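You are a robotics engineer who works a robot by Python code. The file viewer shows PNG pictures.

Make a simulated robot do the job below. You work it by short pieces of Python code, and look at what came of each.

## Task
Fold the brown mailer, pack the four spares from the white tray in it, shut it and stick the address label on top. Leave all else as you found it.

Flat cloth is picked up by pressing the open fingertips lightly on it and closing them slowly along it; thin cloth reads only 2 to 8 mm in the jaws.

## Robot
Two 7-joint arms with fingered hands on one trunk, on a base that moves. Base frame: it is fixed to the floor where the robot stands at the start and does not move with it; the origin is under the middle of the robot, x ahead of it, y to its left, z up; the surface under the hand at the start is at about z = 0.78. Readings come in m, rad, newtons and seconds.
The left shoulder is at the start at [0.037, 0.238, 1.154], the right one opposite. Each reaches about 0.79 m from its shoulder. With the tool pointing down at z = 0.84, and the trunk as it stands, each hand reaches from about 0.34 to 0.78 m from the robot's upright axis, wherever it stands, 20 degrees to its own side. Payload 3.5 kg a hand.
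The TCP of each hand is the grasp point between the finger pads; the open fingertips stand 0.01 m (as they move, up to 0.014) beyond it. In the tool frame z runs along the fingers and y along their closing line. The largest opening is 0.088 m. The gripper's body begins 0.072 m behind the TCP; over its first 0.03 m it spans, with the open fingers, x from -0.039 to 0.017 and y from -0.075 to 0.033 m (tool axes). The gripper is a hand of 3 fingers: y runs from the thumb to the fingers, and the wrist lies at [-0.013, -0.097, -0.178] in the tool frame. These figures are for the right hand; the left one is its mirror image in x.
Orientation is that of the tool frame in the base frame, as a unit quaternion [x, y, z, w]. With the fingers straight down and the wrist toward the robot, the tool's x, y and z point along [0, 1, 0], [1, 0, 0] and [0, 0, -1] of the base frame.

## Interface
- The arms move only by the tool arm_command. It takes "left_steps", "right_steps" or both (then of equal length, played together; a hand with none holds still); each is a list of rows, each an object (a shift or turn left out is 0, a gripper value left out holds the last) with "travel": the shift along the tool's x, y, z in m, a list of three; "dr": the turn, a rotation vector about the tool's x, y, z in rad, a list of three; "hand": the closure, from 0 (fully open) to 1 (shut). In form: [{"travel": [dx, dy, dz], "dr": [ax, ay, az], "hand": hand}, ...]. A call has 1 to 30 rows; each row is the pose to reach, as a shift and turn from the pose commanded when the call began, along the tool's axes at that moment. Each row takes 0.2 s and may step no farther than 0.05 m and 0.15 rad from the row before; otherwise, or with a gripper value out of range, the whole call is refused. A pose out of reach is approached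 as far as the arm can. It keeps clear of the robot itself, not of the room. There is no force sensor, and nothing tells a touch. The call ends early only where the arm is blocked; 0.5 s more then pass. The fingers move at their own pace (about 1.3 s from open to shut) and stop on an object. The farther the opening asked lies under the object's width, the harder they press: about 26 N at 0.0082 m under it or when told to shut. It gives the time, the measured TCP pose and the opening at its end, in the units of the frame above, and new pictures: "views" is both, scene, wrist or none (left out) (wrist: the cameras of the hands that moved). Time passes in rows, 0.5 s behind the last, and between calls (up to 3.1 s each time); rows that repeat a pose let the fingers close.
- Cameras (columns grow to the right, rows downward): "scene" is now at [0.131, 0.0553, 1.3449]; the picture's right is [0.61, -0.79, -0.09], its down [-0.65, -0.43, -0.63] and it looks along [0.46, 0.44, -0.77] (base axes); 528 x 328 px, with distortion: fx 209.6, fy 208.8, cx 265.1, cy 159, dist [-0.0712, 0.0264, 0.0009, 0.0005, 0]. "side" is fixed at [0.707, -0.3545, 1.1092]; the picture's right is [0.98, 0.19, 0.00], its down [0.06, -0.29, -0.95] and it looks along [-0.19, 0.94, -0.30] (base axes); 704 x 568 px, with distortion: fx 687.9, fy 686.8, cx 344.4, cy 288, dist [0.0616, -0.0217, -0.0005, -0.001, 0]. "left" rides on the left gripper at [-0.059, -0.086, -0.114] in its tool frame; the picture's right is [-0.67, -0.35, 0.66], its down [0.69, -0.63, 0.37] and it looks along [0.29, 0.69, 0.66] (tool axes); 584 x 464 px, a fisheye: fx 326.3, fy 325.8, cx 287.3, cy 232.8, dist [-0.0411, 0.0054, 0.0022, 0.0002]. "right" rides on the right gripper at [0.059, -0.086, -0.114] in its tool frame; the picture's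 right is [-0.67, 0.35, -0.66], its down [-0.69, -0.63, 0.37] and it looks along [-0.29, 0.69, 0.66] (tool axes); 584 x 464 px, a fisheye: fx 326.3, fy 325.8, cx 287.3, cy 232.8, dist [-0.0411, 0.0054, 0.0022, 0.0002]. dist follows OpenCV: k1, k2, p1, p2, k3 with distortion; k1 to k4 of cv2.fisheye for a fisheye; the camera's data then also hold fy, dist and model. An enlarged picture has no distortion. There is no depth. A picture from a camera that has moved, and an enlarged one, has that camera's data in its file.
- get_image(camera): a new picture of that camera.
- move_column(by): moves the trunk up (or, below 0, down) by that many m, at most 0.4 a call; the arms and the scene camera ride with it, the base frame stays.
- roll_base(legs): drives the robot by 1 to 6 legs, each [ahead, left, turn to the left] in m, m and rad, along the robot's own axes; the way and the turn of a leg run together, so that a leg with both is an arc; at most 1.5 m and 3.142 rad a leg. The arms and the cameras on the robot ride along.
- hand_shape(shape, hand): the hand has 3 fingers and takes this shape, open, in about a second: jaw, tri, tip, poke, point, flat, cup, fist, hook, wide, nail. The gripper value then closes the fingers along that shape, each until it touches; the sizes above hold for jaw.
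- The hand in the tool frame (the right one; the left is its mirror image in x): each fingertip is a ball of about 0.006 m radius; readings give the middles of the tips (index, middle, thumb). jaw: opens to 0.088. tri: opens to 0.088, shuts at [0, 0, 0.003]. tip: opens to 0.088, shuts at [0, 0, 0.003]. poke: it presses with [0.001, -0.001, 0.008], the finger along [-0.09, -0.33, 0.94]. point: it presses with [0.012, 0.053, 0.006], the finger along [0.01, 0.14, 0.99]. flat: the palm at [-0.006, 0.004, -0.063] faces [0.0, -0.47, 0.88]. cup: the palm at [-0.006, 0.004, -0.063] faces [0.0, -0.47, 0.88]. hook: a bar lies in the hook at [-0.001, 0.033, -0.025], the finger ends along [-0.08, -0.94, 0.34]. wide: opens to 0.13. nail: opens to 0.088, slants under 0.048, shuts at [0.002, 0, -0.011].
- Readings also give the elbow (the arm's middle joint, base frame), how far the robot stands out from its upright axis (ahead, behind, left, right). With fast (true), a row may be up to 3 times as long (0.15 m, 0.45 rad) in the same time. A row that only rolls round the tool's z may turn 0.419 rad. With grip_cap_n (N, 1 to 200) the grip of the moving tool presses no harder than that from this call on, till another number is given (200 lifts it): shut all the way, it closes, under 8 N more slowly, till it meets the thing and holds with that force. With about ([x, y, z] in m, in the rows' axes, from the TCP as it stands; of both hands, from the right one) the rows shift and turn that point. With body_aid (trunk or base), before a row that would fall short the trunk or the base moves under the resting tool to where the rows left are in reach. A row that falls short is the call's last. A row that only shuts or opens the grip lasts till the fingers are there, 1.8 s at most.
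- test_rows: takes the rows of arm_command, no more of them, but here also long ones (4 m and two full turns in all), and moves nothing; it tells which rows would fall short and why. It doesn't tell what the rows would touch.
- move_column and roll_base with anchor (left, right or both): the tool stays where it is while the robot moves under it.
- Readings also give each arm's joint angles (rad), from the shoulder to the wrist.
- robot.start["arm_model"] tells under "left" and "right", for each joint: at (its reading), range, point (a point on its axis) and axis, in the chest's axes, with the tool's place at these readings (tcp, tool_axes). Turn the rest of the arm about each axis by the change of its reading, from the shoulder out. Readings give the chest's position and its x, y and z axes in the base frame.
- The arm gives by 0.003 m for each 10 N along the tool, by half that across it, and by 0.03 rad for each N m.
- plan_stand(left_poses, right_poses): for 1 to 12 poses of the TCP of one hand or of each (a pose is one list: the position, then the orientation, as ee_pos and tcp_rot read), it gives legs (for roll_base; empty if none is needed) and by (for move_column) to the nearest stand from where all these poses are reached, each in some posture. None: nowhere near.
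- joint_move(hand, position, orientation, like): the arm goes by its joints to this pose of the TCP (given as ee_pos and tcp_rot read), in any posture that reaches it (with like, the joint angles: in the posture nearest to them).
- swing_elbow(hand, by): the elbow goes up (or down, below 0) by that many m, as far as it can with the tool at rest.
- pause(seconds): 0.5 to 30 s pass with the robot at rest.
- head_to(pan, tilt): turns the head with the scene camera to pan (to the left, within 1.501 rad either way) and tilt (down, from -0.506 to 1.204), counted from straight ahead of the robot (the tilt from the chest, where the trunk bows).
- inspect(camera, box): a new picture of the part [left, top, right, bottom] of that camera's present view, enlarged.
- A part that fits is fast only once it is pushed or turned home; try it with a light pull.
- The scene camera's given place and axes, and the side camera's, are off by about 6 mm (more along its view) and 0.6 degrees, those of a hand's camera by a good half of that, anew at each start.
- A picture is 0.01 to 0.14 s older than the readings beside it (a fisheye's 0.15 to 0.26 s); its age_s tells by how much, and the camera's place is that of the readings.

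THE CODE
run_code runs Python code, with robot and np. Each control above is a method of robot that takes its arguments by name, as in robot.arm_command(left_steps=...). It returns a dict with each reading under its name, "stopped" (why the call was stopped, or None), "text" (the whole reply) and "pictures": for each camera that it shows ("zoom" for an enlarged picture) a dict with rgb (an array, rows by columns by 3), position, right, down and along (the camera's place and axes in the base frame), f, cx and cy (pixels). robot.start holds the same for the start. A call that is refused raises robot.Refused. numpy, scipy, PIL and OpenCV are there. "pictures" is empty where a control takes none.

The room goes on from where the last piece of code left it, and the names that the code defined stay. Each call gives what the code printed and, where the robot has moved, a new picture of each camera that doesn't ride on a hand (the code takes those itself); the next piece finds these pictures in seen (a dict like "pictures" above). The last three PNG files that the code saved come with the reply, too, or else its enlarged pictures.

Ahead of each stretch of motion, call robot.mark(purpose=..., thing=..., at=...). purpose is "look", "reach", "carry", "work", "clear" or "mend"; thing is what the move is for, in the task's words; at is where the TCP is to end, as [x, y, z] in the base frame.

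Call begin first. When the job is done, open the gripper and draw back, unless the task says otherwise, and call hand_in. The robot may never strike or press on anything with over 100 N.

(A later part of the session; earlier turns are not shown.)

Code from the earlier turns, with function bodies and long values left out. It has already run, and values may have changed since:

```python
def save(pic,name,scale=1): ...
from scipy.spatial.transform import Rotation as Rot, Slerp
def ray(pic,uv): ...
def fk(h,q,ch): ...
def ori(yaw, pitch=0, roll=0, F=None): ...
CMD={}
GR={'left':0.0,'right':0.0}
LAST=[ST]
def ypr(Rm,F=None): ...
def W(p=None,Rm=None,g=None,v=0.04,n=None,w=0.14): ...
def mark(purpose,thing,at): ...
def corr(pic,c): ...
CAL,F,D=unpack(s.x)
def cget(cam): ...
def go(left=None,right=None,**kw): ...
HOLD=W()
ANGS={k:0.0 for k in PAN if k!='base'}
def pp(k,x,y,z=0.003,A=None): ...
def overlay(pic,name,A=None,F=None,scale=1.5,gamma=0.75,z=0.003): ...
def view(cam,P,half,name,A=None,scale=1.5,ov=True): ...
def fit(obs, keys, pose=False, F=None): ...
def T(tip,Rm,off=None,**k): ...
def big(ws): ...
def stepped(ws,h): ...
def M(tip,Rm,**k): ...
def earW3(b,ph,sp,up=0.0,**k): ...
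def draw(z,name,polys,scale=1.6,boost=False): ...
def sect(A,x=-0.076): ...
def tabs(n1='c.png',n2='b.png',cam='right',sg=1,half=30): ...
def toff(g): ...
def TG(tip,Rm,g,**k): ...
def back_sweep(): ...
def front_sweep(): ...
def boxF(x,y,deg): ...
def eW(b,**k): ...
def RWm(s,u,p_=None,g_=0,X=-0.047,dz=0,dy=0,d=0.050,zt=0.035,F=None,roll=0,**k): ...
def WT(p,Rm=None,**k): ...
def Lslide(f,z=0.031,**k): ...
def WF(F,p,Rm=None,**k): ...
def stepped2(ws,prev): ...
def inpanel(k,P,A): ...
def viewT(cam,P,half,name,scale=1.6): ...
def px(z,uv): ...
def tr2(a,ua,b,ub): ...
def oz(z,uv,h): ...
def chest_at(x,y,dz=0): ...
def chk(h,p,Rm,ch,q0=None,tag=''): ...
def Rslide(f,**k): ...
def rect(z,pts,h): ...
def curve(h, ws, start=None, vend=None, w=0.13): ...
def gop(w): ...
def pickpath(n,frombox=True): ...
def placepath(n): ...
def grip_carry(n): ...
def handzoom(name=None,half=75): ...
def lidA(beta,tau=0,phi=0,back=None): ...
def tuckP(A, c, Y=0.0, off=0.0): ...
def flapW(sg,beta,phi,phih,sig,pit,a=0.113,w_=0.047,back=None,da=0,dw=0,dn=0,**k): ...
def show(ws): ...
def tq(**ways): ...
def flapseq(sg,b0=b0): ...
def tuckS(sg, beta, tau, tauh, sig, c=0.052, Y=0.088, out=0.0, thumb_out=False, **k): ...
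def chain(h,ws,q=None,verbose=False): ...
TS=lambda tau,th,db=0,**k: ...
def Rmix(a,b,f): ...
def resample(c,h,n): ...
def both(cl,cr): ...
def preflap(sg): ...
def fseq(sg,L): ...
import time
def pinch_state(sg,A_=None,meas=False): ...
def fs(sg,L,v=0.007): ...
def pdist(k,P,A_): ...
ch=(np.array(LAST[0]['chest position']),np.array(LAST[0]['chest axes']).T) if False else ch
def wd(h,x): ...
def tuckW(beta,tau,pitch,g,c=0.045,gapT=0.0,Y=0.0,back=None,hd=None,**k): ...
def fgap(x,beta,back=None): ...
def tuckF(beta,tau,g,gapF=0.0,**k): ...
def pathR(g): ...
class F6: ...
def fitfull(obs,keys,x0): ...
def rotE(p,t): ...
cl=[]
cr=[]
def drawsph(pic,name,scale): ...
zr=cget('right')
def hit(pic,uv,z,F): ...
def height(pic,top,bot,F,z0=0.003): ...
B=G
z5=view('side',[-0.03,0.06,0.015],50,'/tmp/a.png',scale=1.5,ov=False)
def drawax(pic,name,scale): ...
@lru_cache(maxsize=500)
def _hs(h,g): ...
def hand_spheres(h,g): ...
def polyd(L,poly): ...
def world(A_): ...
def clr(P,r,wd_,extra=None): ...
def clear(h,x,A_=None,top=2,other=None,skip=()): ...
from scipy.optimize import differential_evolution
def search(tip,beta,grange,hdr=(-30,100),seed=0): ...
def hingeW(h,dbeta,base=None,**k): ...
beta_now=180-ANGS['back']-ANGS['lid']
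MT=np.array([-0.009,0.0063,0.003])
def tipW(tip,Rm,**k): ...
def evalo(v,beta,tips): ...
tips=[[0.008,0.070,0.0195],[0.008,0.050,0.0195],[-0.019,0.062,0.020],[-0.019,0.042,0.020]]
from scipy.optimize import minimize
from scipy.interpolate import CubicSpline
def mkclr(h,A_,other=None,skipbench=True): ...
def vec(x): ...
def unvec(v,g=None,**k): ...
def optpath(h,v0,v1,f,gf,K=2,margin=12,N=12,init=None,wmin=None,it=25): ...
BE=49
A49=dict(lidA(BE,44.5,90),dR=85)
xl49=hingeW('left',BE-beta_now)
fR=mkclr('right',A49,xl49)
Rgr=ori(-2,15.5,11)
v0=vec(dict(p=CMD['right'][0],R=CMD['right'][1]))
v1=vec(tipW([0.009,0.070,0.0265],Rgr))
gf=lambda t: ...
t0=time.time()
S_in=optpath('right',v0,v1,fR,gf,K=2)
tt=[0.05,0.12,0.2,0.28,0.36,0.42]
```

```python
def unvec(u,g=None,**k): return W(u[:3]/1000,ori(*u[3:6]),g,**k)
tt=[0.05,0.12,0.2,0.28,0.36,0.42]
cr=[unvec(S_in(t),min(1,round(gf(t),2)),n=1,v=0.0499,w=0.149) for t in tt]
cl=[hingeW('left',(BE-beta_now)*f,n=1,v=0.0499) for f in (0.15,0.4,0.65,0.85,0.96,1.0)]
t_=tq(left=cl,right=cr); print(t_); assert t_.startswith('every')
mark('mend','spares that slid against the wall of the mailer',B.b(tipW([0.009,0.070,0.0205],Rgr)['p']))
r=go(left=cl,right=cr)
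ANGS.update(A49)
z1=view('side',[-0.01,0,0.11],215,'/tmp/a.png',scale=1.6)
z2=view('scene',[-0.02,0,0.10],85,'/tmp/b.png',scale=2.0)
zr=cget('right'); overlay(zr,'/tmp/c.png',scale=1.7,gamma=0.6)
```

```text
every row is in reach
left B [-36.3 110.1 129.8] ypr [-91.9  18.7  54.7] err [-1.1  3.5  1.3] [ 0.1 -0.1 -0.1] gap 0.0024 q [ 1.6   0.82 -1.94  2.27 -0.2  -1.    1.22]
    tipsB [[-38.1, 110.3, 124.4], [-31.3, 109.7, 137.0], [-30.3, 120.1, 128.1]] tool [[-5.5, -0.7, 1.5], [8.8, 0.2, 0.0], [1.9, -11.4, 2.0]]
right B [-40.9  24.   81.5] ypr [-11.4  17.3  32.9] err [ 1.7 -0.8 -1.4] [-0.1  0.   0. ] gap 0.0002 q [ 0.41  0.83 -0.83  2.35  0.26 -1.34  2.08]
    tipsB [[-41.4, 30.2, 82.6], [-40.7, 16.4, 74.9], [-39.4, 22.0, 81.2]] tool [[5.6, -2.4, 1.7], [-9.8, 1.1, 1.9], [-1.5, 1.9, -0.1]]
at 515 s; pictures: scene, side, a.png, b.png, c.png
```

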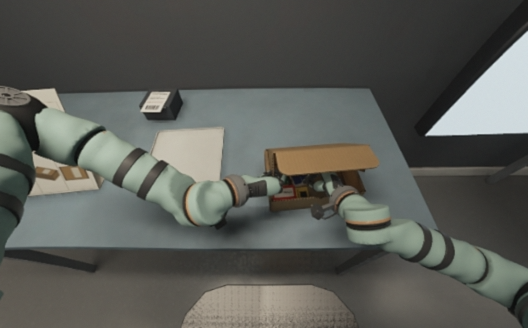

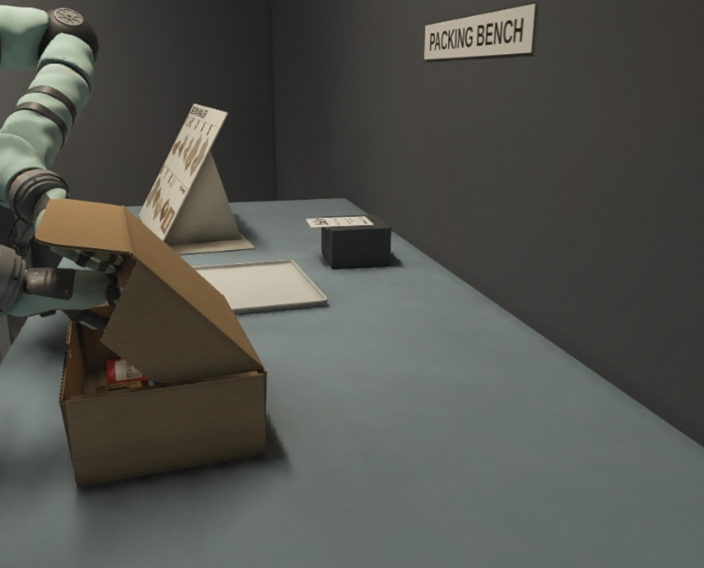

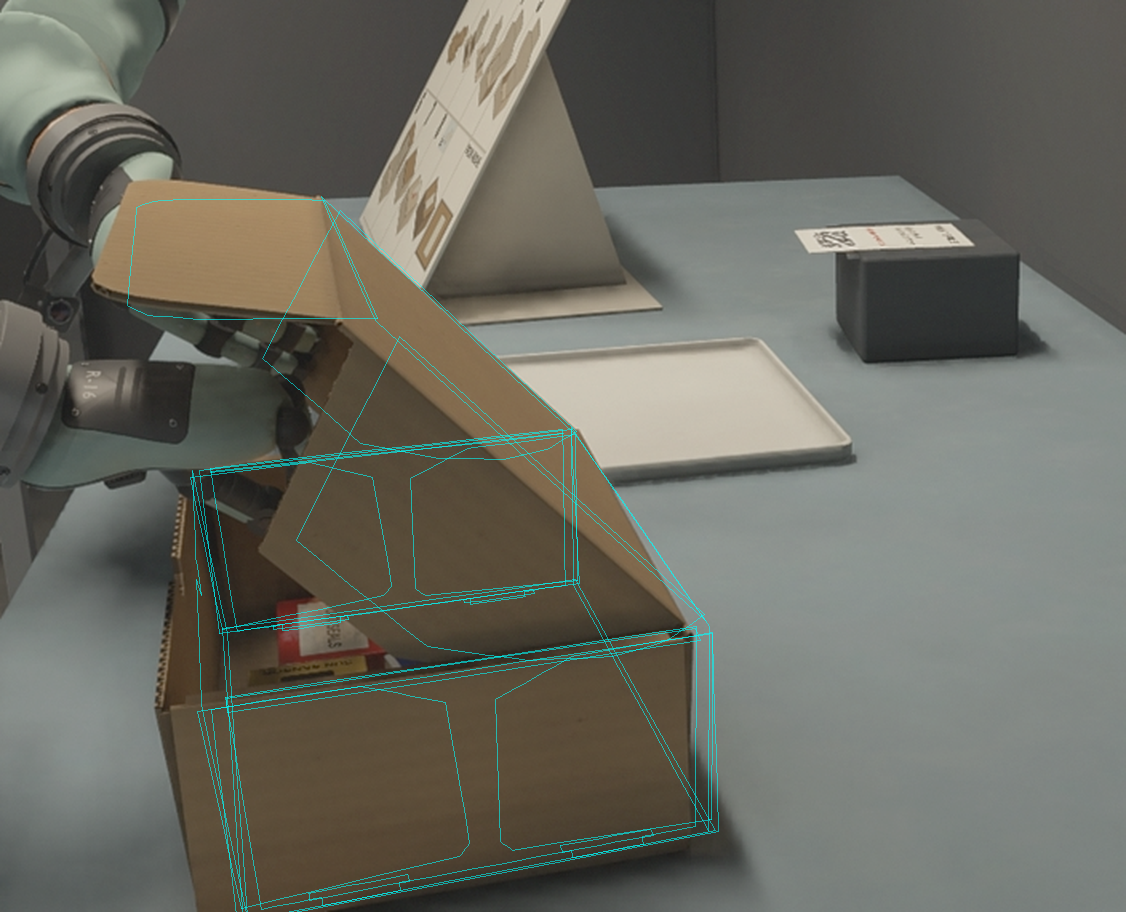

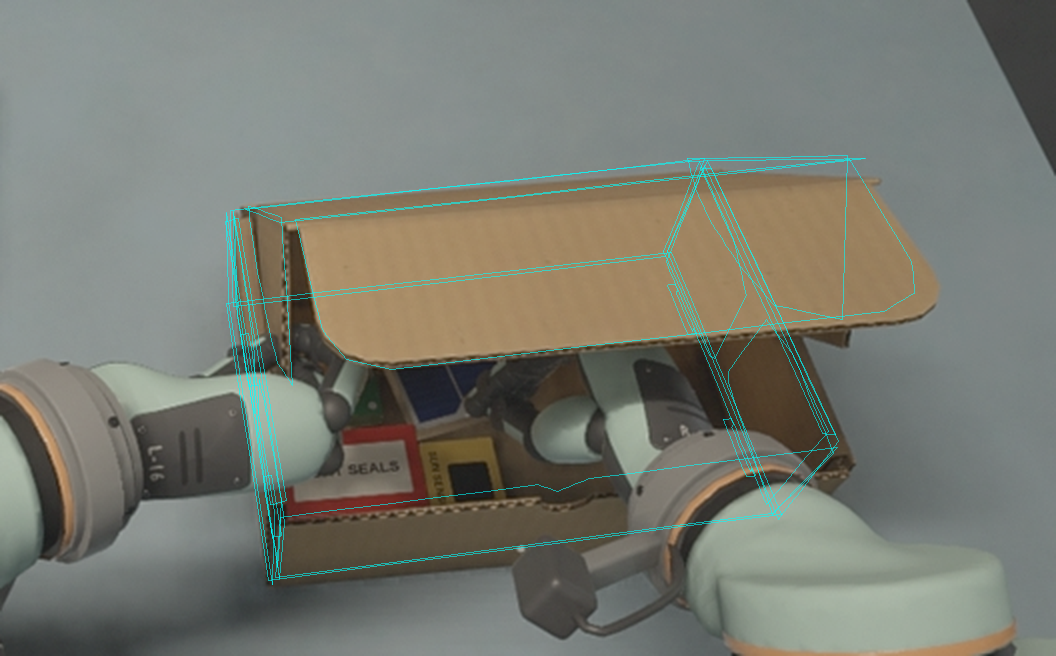

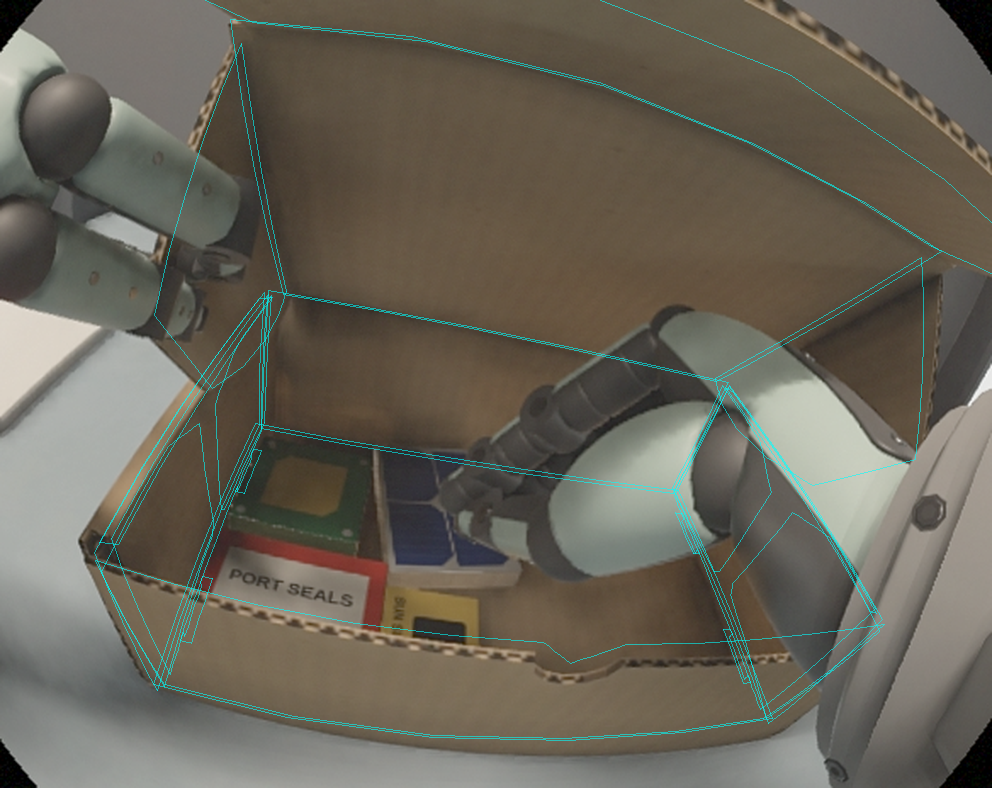

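```python
z1=view('side',[-0.01,0,0.10],225,'/tmp/a.png',scale=1.6,ov=False)
z2=view('scene',[-0.02,0,0.10],85,'/tmp/b.png',scale=2.0,ov=False)
zr=cget('right'); zr['scale']=1.8; save({'rgb':(255*(zr['rgb']/255.)**0.6).astype(np.uint8)},'/tmp/c.png',1.8)
```

```text
at 515 s; pictures: a.png, b.png, c.png
```

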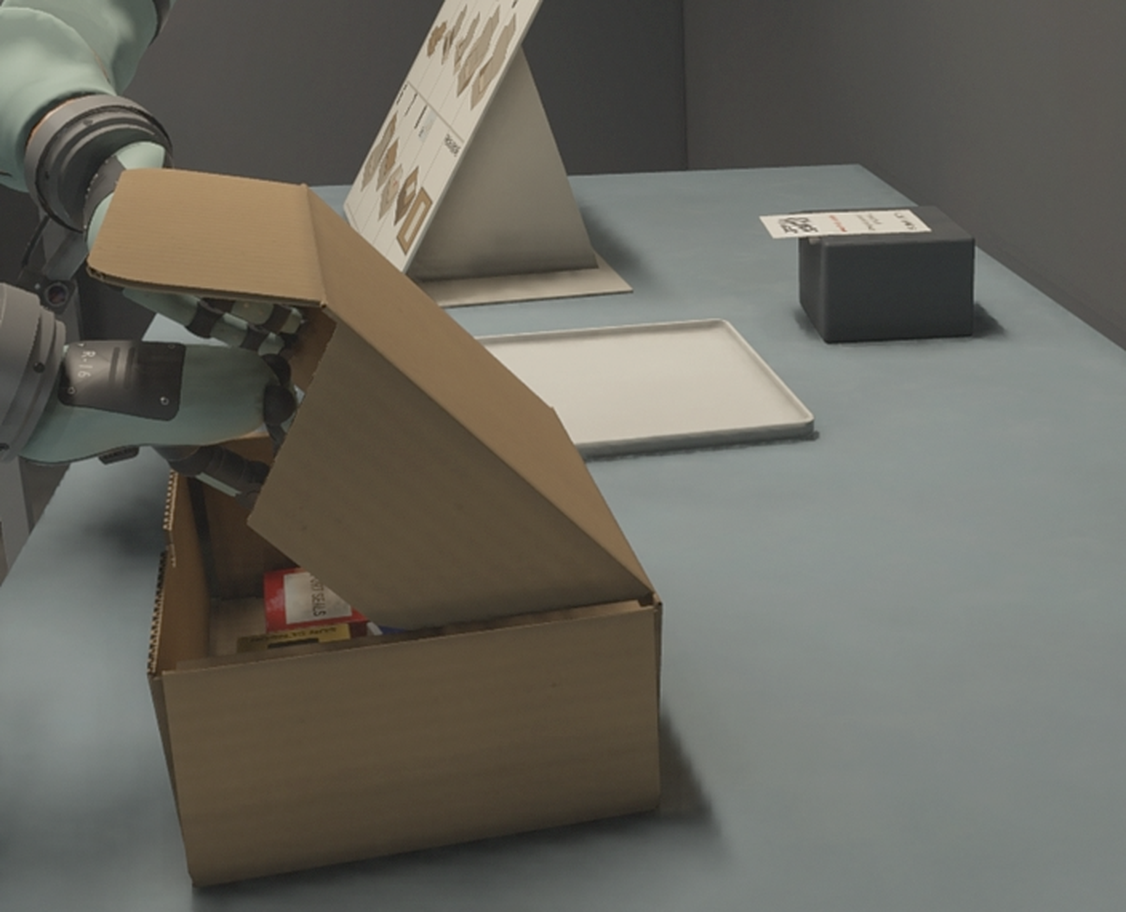

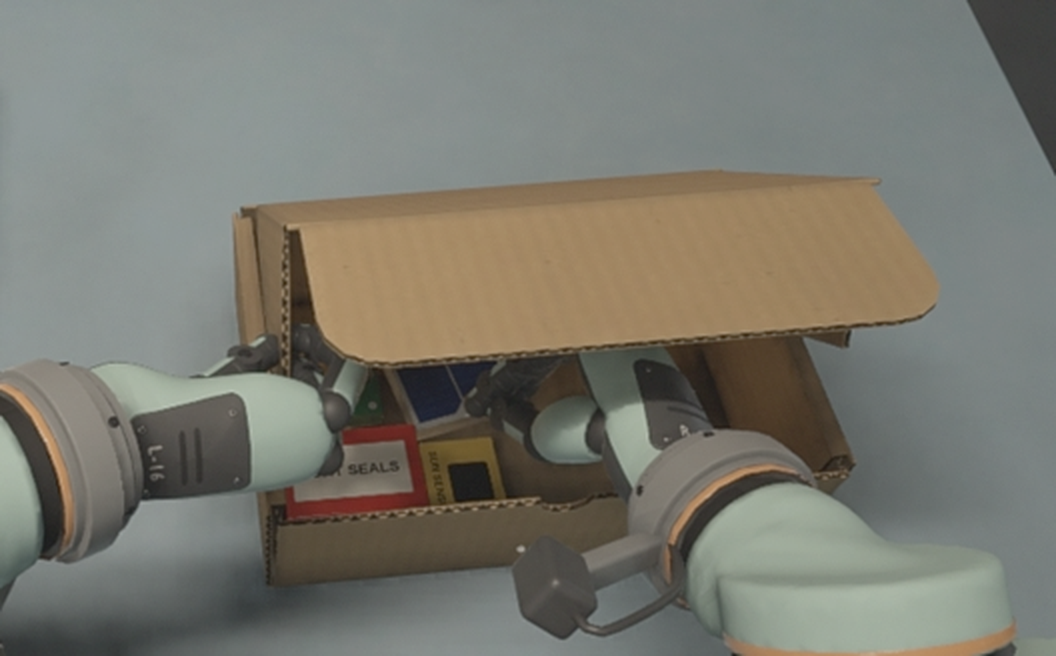

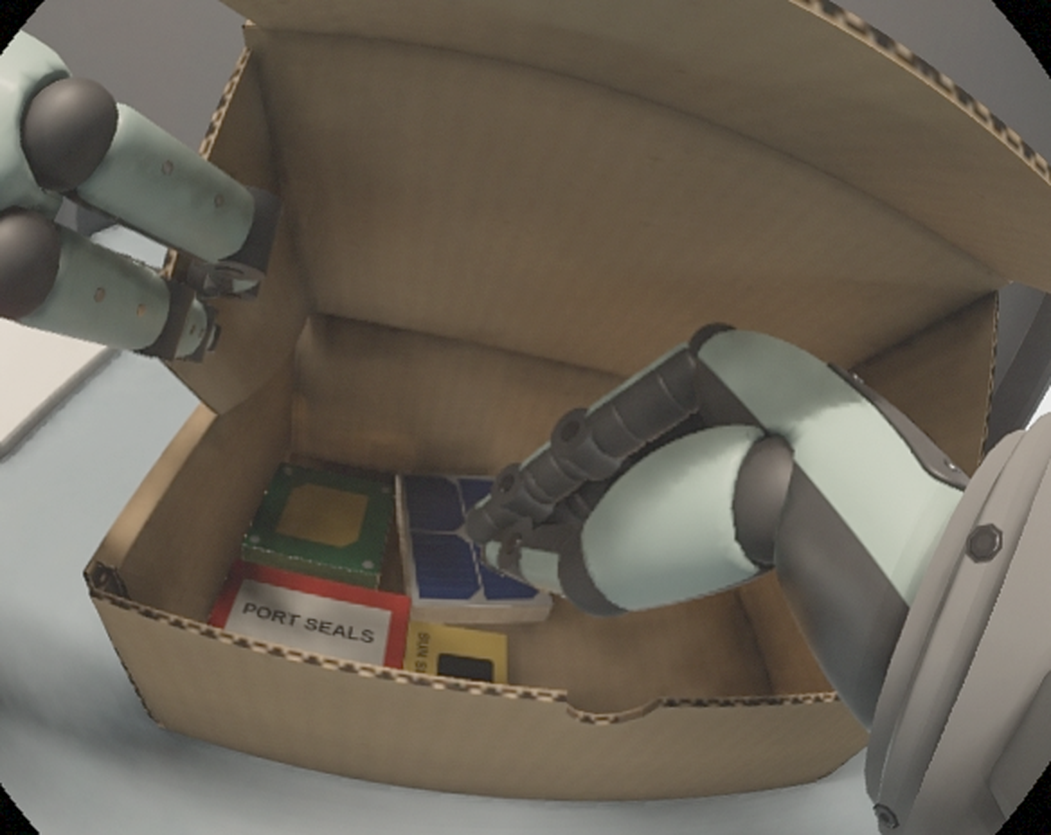

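```python
obs=[(z1,(194,886),'base',-0.0805,-0.1245,0),(z1,(658,808),'base',0.0805,-0.1245,0),(z1,(162,673),'sR',-0.0805,-0.2035,0),(z1,(654,608),'sR',0.0805,-0.2035,0),(z1,(149,675),'front',-0.1565,-0.12,0),
(z1,(248,522),'dR',0.2803,-0.1804,0),(z1,(324,303),'lid',0.311,-0.1125,0),(z1,(305,184),'lid',0.311,0.1125,0),(z1,(337,320),'dR',0.302,-0.1125,0),(z1,(553,407),'back',0.157,0.12,0),(z1,(661,601),'back',0.157,-0.12,0),
(z2,(269,585),'front',-0.0788,0.12,0),(z2,(849,474),'front',-0.1565,-0.12,0.0015),(z2,(568,508),'front',-0.1455,0,0.0015),(z2,(285,226),'lid',0.311,0.1125,0),(z2,(881,180),'lid',0.311,-0.1125,0),(z2,(241,207),'back',0.157,0.12,0),(z2,(272,524),'front',-0.1565,0.12,0.0015),(z2,(378,366),'tuck',0.383,0.086,0.0015),(z2,(905,323),'tuck',0.383,-0.086,0.0015),(z2,(847,347),'dR',0.2803,-0.1804,0.0015),
(zr,(91,592),'front',-0.1565,0.12,0.0015),(zr,(160,724),'front',-0.0788,0.12,0),(zr,(825,777),'front',-0.0788,-0.12,0),(zr,(598,719),'front',-0.1455,0,0.0015),(zr,(217,413),'dL',0.2244,0.1804,0.003),(zr,(245,27),'lid',0.311,0.1125,0.003)]
A6,H6,x6=fitfull(obs,['back','lid','tuck','front','dR','dL'],[0,0,0,0,0,0])
A,G=fit(obs,['back','lid','tuck','front','dR','dL'],pose=True)
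for sx in (1,-1):
    for sy in (1,-1): print(sx,sy,np.round(B.b(H6.w([sx*0.0805,sy*0.1245,0]))*1000,1))
def hit(pic,uv,z,F):
    uv=(np.array(uv)+0.5)/pic.get('scale',1)-0.5; d=ray(pic,uv); o=F.b(pic['position']); d=F.b(pic['position']+d)-o
    return o+d*(z-o[2])/d[2]
for nm,pts,z in (('green',[(280,464),(395,477),(377,575),(243,547)],0.0145),('red',[(238,561),(409,597)],0.0148),('blue',[(397,475),(411,605),(553,604)],0.0135)):
    print(nm,[np.round(hit(zr,p,z,G)[:2]*1000).astype(int).tolist() for p in pts])
```

```text
pos [-5.6 -1.7  1. ] yaw,rollX,pitchY [-2.6 -0.  -0.1] {'back': 87.8, 'lid': 44.4, 'tuck': 36.4, 'front': 85.9, 'dR': 87.7, 'dL': 86.8} beta 47.8 
res [-2, 2, 5, 0, 1, -4, 1, -5, -2, -3, -4, 0, -1, 1, -1, -1, 4, 7, 1, -1, -1, 1, 4, -1, -4, -2, -10, -2, -2, -3, -1, -1, 0, -3, 4, -4, 10, -2, -4, 1, 0, 0, 0, 1, 6, 6, -9, 11, 3, 5, 0, 0, -4, -2]
fit {'back': np.float64(88.5), 'lid': np.float64(43.3), 'tuck': np.float64(37.2), 'front': np.float64(85.9), 'dR': np.float64(87.5), 'dL': np.float64(87.0)} pose [-5.3 -1.5 -2.7] res [-0.7  2.7  3.2  1.9  1.4 -1.1  1.1 -1.2 -0.5 -0.5 -2.8 -0.   0.1  0.9
  0.5 -0.4  3.4  4.7 -0.2  0.7 -1.9  2.3  1.6 -0.7 -2.7 -0.6 -5.6 -1.1
 -1.2 -2.  -1.1 -0.6 -0.1 -0.6  1.7 -2.2  4.6 -1.3 -2.9  0.3  0.3  0.3
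  0.7  0.6  3.6  3.5 -6.3  6.3  0.1  2.8 -0.2  0.9 -2.1 -0.9]
1 1 [ 80.5 119.    1. ]
1 -1 [  69.2 -129.7    1.2]
-1 1 [-80.4 126.3   0.9]
-1 -1 [ -91.7 -122.4    1. ]
green [[54, 116], [62, 62], [1, 60], [-1, 114]]
red [[-9, 114], [-7, 47]]
blue [[65, 62], [-10, 45], [2, -10]]
at 515 s; pictures: none, as the robot has not moved
```

```python
B=G; ANGS.update({k:A[k] for k in ('back','lid','tuck','front','dR','dL')}); beta_now=180-ANGS['back']-ANGS['lid']
MT=np.array([-0.0098,0.0011,0.0019])
xl=dict(p=CMD['left'][0],R=CMD['left'][1],g=1); fR=mkclr('right',ANGS,xl)
Rgr=ori(-2,15.5,12); Rrd=ori(-6,6,20)
v0=vec(dict(p=CMD['right'][0],R=CMD['right'][1]))
GP=np.array([0.012,0.072]); RP=np.array([-0.020,0.064])
v1=vec(tipW([*GP,0.026],Rgr))
S_in=optpath('right',v0,v1,fR,lambda t:1,K=1,N=8)
for t in np.linspace(0,1,7):
    u=S_in(t); x=unvec(u,1); print(np.round(u),clear('right',x,top=3,other=xl),wd('right',x))
seq=[tipW([*GP,0.018],Rgr),tipW([GP[0],GP[1]-0.02,0.018],Rgr),tipW([GP[0]-0.002,GP[1]-0.018,0.028],Rgr),tipW([-0.006,0.060,0.032],Rmix(Rgr,Rrd,0.5)),tipW([*RP,0.028],Rrd),tipW([*RP,0.0183],Rrd),tipW([RP[0],RP[1]-0.02,0.0183],Rrd)]
for x in seq: print(np.round(B.b(x['p'])*1000),clear('right',x,top=3,other=xl),np.round(B.b(x['p']+np.array(LAST[0]['right_fingertips'])@x['R'].T)[:,2]*1000,1))
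print(tq(right=[unvec(S_in(t),1) for t in np.linspace(0,1,7)[1:]]+seq))
```

```text
[-38.  24.  83.  -9.  17.  33.] [(18, 'front', 'thumb1'), (30, 'tuck', 'flange'), (46, 'lid', 'finger')] 0.283
[-31.  34.  73.  -7.  19.  29.] [(13, 'front', 'thumb2'), (35, 'tuck', 'flange'), (46, 'lid', 'finger')] 0.295
[-23.  43.  64.  -6.  21.  26.] [(12, 'front', 'thumb2'), (38, 'tuck', 'flange'), (44, 'other hand', 'cam')] 0.309
[-15.  53.  55.  -5.  21.  22.] [(14, 'front', 'thumb2'), (32, 'other hand', 'cam'), (37, 'tuck', 'wrist')] 0.323
[-7. 62. 46. -4. 20. 19.] [(18, 'front', 'thumb2'), (21, 'other hand', 'cam'), (28, 'tuck', 'wrist')] 0.337
[ 2. 72. 38. -3. 18. 15.] [(13, 'other hand', 'cam'), (15, 'tuck', 'wrist'), (18, 'front', 'flange')] 0.352
[11. 81. 30. -2. 15. 12.] [(2, 'tuck', 'wrist'), (7, 'other hand', 'flange'), (15, 'front', 'flange')] 0.369
[11. 81. 22.] [(7, 'front', 'flange'), (8, 'tuck', 'wrist'), (9, 'other hand', 'flange')] [20.5 18.  21.8]
[11. 61. 22.] [(7, 'front', 'flange'), (8, 'tuck', 'wrist'), (11, 'bench', 'thumb')] [20.5 18.  21.8]
[ 9. 63. 32.] [(2, 'tuck', 'wrist'), (7, 'other hand', 'cam'), (17, 'front', 'flange')] [30.5 28.  31.8]
[-7. 69. 36.] [(0, 'tuck', 'wrist'), (4, 'other hand', 'cam'), (25, 'front', 'thumb2')] [35.8 32.  36.3]
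[-20.  73.  33.] [(2, 'tuck', 'wrist'), (8, 'other hand', 'cam'), (15, 'front', 'thumb2')] [33.1 28.  32.8]
[-20.  73.  23.] [(6, 'tuck', 'wrist'), (9, 'other hand', 'cam'), (11, 'front', 'palm')] [23.4 18.3 23.1]
[-20.  53.  23.] [(6, 'tuck', 'wrist'), (11, 'front', 'palm'), (12, 'bench', 'finger')] [23.4 18.3 23.1]
every row is in reach
at 515 s; pictures: scene, side
```

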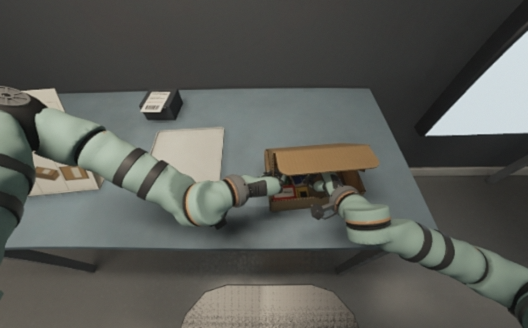

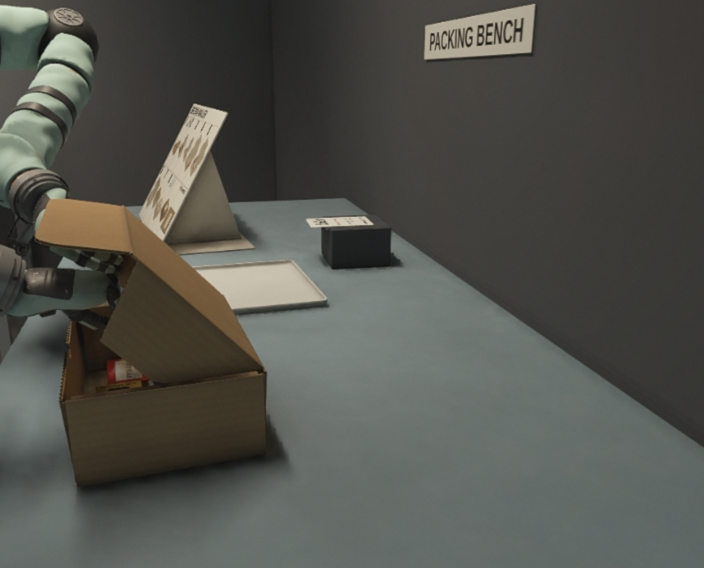

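```python
Rgr=ori(-2,16.5,14); GP=np.array([0.011,0.070])
pre=tipW([GP[0]-0.002,GP[1],0.0245],Rgr); v1=vec(pre)
S_in=optpath('right',v0,v1,fR,lambda t:1,K=1,N=8)
cr=[unvec(S_in(t),1,n=1,v=0.0499,w=0.149) for t in (0.12,0.3,0.52,0.72,0.88,1.0)]+[tipW([*GP,0.021],Rgr,n=1),tipW([*GP,0.018],Rgr,n=1)]
for x in cr: print(np.round(B.b(x['p'])*1000),clear('right',x,top=3,other=xl))
t_=tq(right=cr); print(t_); assert t_.startswith('every')
mark('mend','green spare that slid against the wall',B.b(cr[-1]['p']))
r=go(left=[HOLD],right=cr)
zr=cget('right'); zr['scale']=1.8; overlay(zr,'/tmp/c.png',scale=1.8,gamma=0.6)
z1=view('side',[-0.04,0,0.10],200,'/tmp/a.png',scale=1.6)
```

```text
[-33.  31.  76.] [(16, 'front', 'thumb2'), (32, 'tuck', 'flange'), (45, 'lid', 'fing2')]
[-26.  41.  66.] [(13, 'front', 'thumb2'), (33, 'tuck', 'flange'), (45, 'lid', 'fing2')]
[-16.  53.  54.] [(16, 'front', 'thumb2'), (28, 'other hand', 'cam'), (29, 'tuck', 'wrist')]
[-6. 64. 43.] [(16, 'other hand', 'cam'), (20, 'front', 'palm'), (20, 'tuck', 'wrist')]
[ 2. 73. 35.] [(12, 'other hand', 'cam'), (14, 'tuck', 'wrist'), (16, 'front', 'flange')]
[ 8. 79. 28.] [(10, 'tuck', 'wrist'), (11, 'front', 'flange'), (13, 'other hand', 'cam')]
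[10. 79. 25.] [(7, 'front', 'flange'), (11, 'tuck', 'wrist'), (14, 'bench', 'thumb')]
[10. 79. 22.] [(4, 'front', 'flange'), (11, 'bench', 'thumb'), (13, 'tuck', 'wrist')]
every row is in reach
left B [-36.5 110.2 129.9] ypr [-89.5  18.4  54.7] err [-1.6  3.6  1.4] [ 0.2 -0.2 -0.2] gap 0.0026 q [ 1.59  0.82 -1.94  2.27 -0.2  -1.    1.22]
    tipsB [[-38.3, 110.4, 124.5], [-31.5, 110.1, 137.1], [-31.7, 119.7, 127.5]] tool [[-5.5, -0.7, 1.5], [8.8, 0.2, 0.0], [0.8, -10.6, 2.1]]
right B [ 9.7 78.4 26. ] ypr [-1.9 16.7 13.8] err [-0.  -0.8  4.2] [-0.2 -0.2  0.1] gap 0.0002 q [ 0.65  0.58 -1.01  2.01  0.31 -1.47  1.87]
    tipsB [[8.1, 84.4, 25.1], [9.7, 69.2, 22.7], [13.1, 76.7, 28.3]] tool [[5.6, -2.4, 1.7], [-9.7, 0.0, 1.0], [-0.9, 4.0, -1.5]]
at 517 s; pictures: scene, side, c.png, a.png
```

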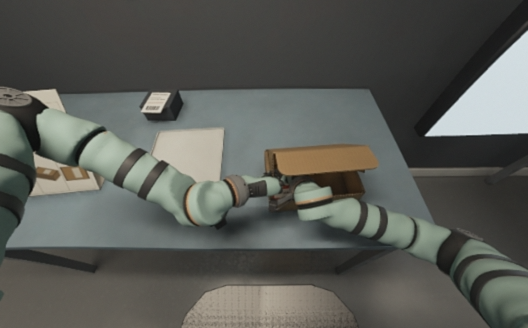

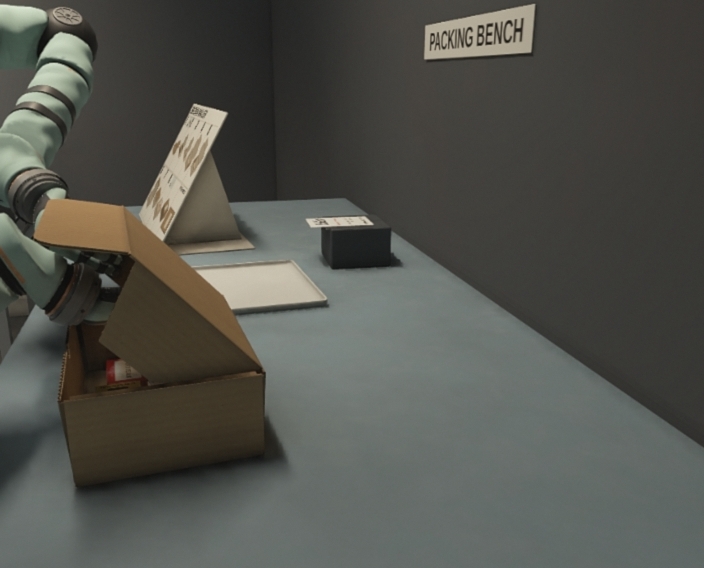

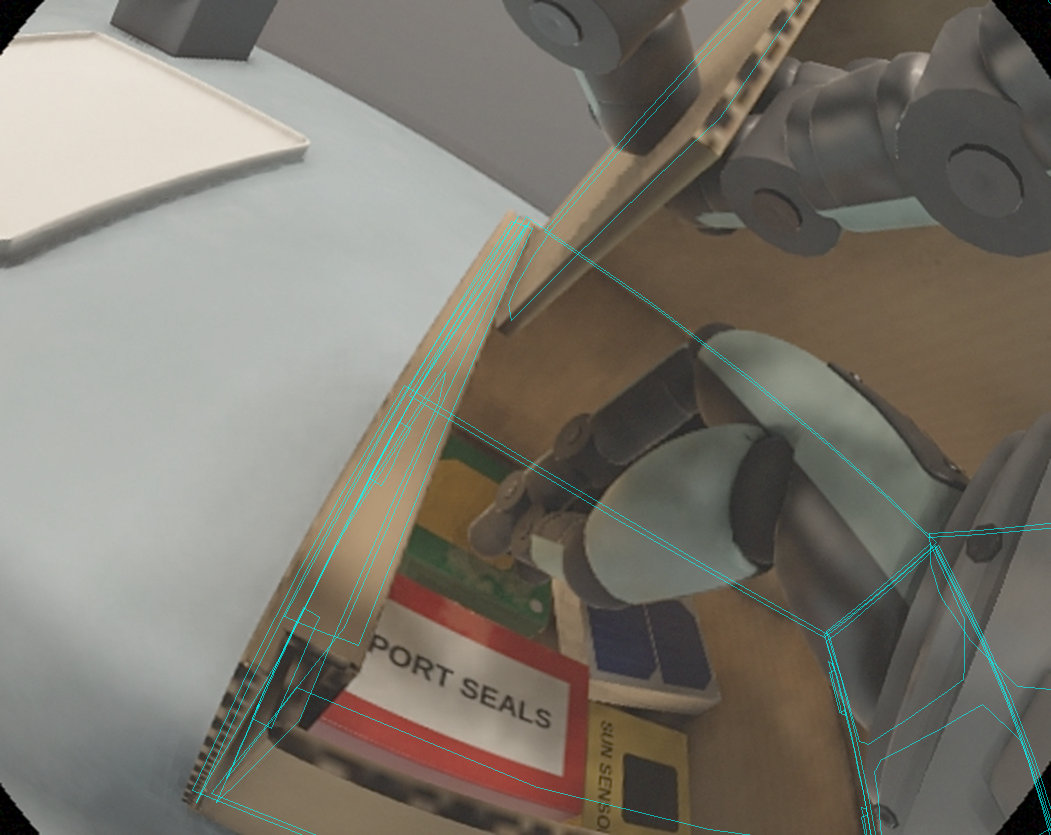

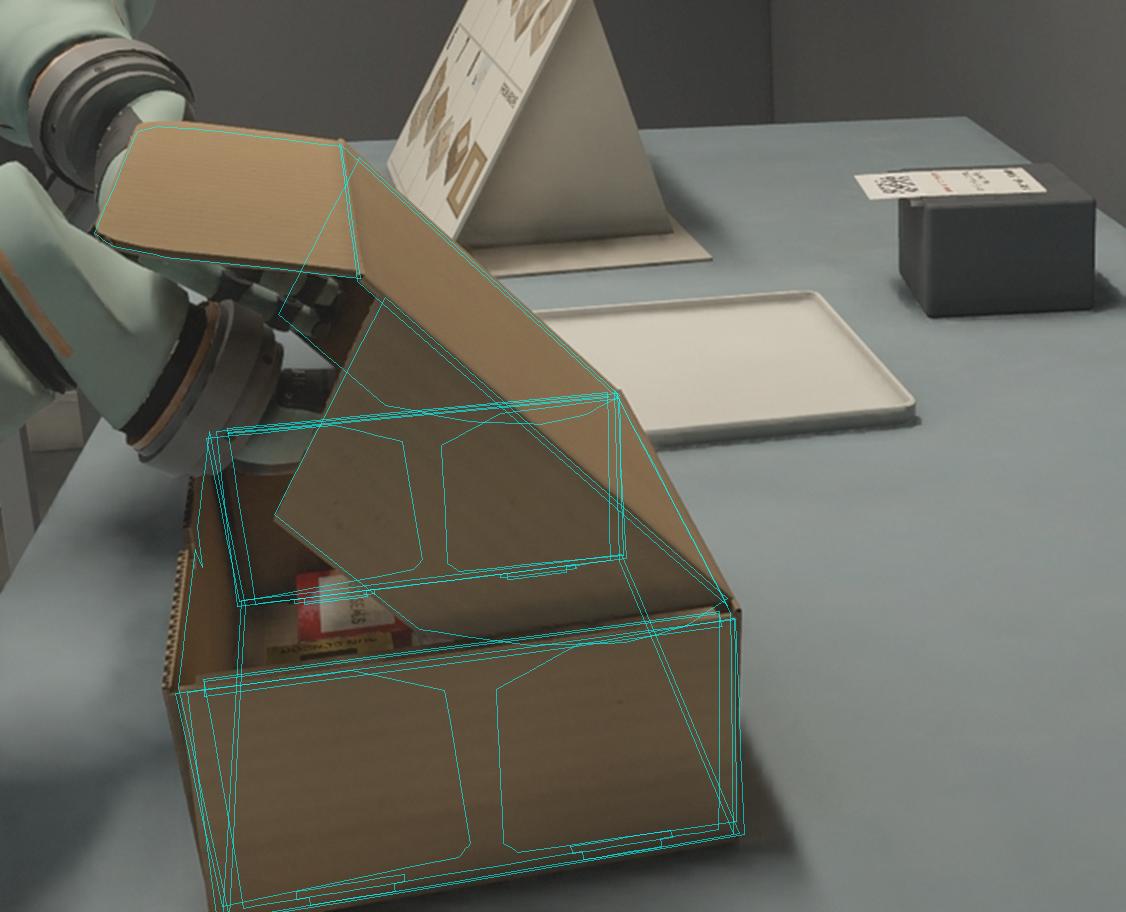

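```python
cr=[tipW([GP[0],GP[1]-d,0.0195],Rgr,n=1) for d in (0.003,0.008,0.013,0.018,0.020)]
mark('mend','green spare that slid against the wall',B.b(cr[-1]['p']))
r=go(left=[HOLD],right=cr)
zr=cget('right'); zr['scale']=1.8; overlay(zr,'/tmp/c.png',scale=1.8,gamma=0.6)
z1=view('side',[-0.04,0,0.10],200,'/tmp/a.png',scale=1.6)
```

```text
left B [-36.2 110.3 129.9] ypr [-89.3  18.5  54.7] err [-1.3  3.7  1.4] [ 0.2 -0.2 -0.1] gap 0.0026 q [ 1.6   0.82 -1.94  2.27 -0.2  -1.    1.22]
    tipsB [[-37.1, 110.3, 124.4], [-31.2, 110.2, 137.1], [-31.5, 119.7, 127.5]] tool [[-5.0, -0.8, 2.3], [8.8, 0.2, 0.0], [0.8, -10.6, 2.1]]
right B [10.9 60.  24.4] ypr [-1.9 16.4 14.1] err [1.2 0.8 1.1] [0.1 0.1 0.1] gap 0.0002 q [ 0.63  0.64 -0.99  2.03  0.32 -1.43  1.85]
    tipsB [[9.3, 66.1, 23.5], [11.8, 50.4, 19.2], [14.3, 58.4, 26.7]] tool [[5.6, -2.4, 1.7], [-10.6, 0.4, 2.9], [-0.9, 4.0, -1.5]]
at 518 s; pictures: scene, side, c.png, a.png
```

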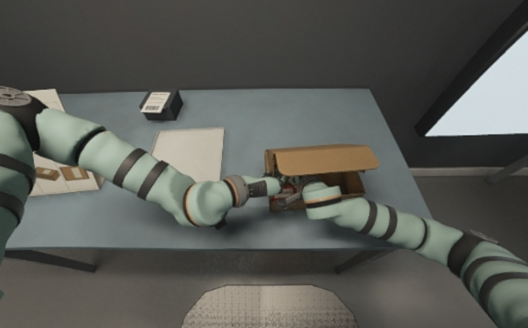

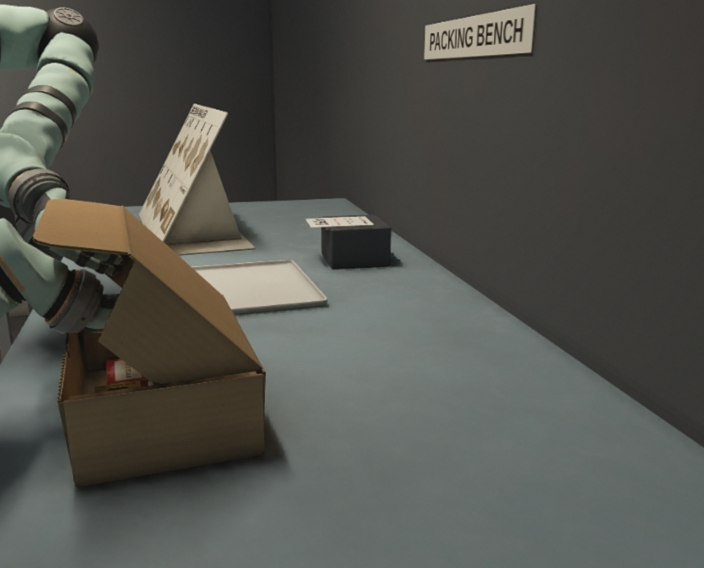

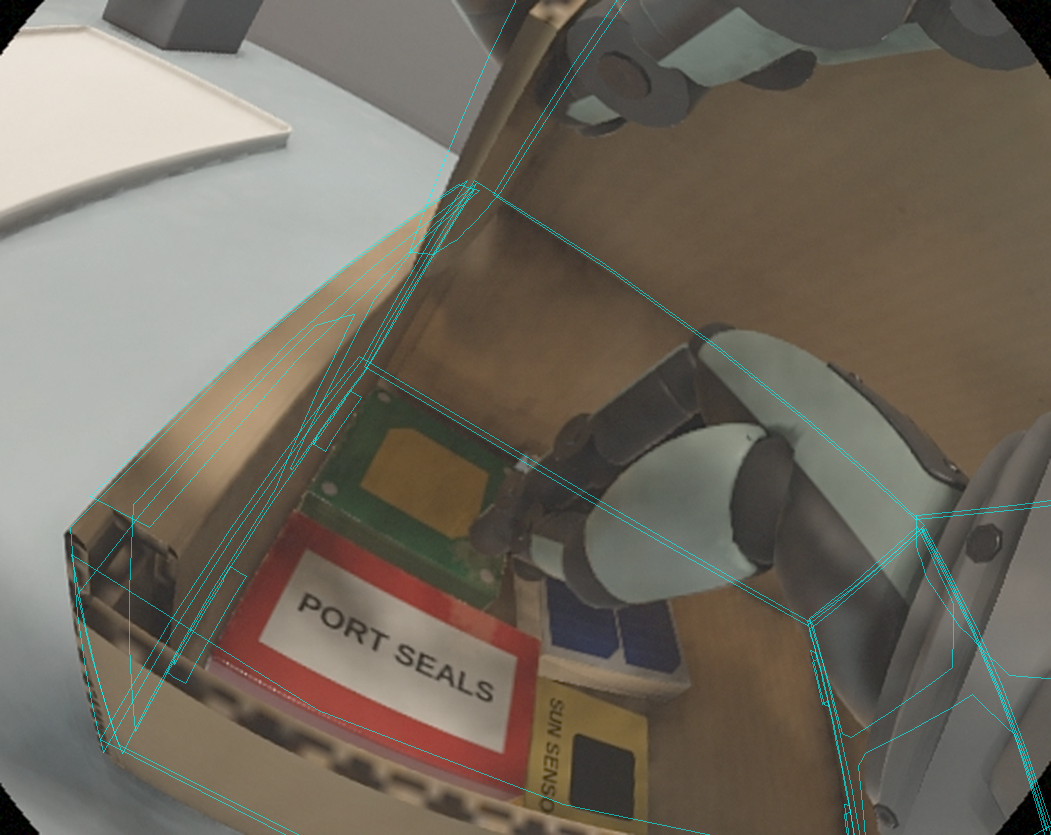

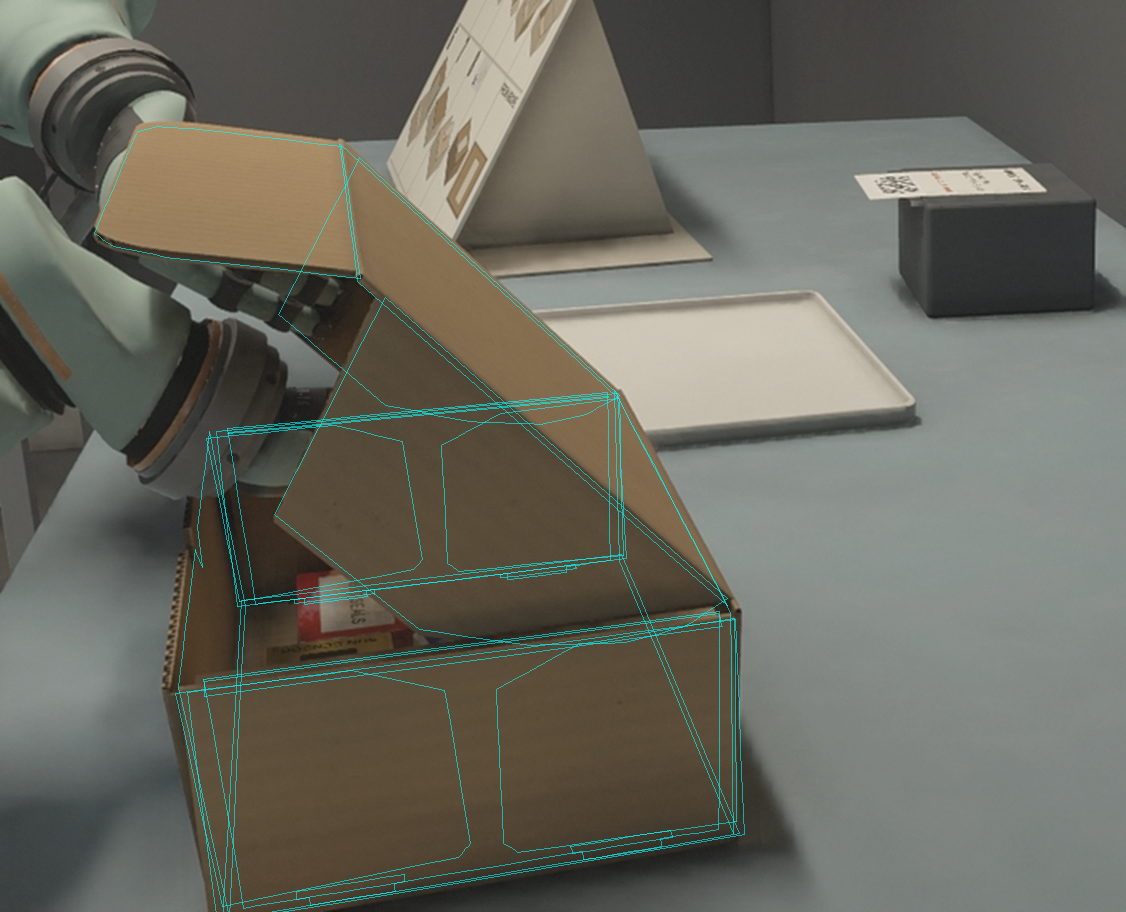

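```python
z7=corr(robot.inspect(camera='right',box=[100,190,400,460])['pictures']['zoom'],CAL['right']); z7['scale']=1.8
save({'rgb':(255*(z7['rgb']/255.)**0.5).astype(np.uint8)},'/tmp/c.png',1.8)
for nm,pts,z in (('green',[(377,385),(305,495),(503,597)],0.016),('red',[(299,513),(540,643),(524,795),(213,657)],0.0148),('blue',[(548,655),(686,678)],0.0135)):
    print(nm,[np.round(hit(zr,p,z,B)[:2]*1000,1).tolist() for p in pts])
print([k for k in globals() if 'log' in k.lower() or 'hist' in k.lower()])
```

```text
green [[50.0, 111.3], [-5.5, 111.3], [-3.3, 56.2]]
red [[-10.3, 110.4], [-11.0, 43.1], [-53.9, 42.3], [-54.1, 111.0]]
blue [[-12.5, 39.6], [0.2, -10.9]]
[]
at 518 s; pictures: c.png
```

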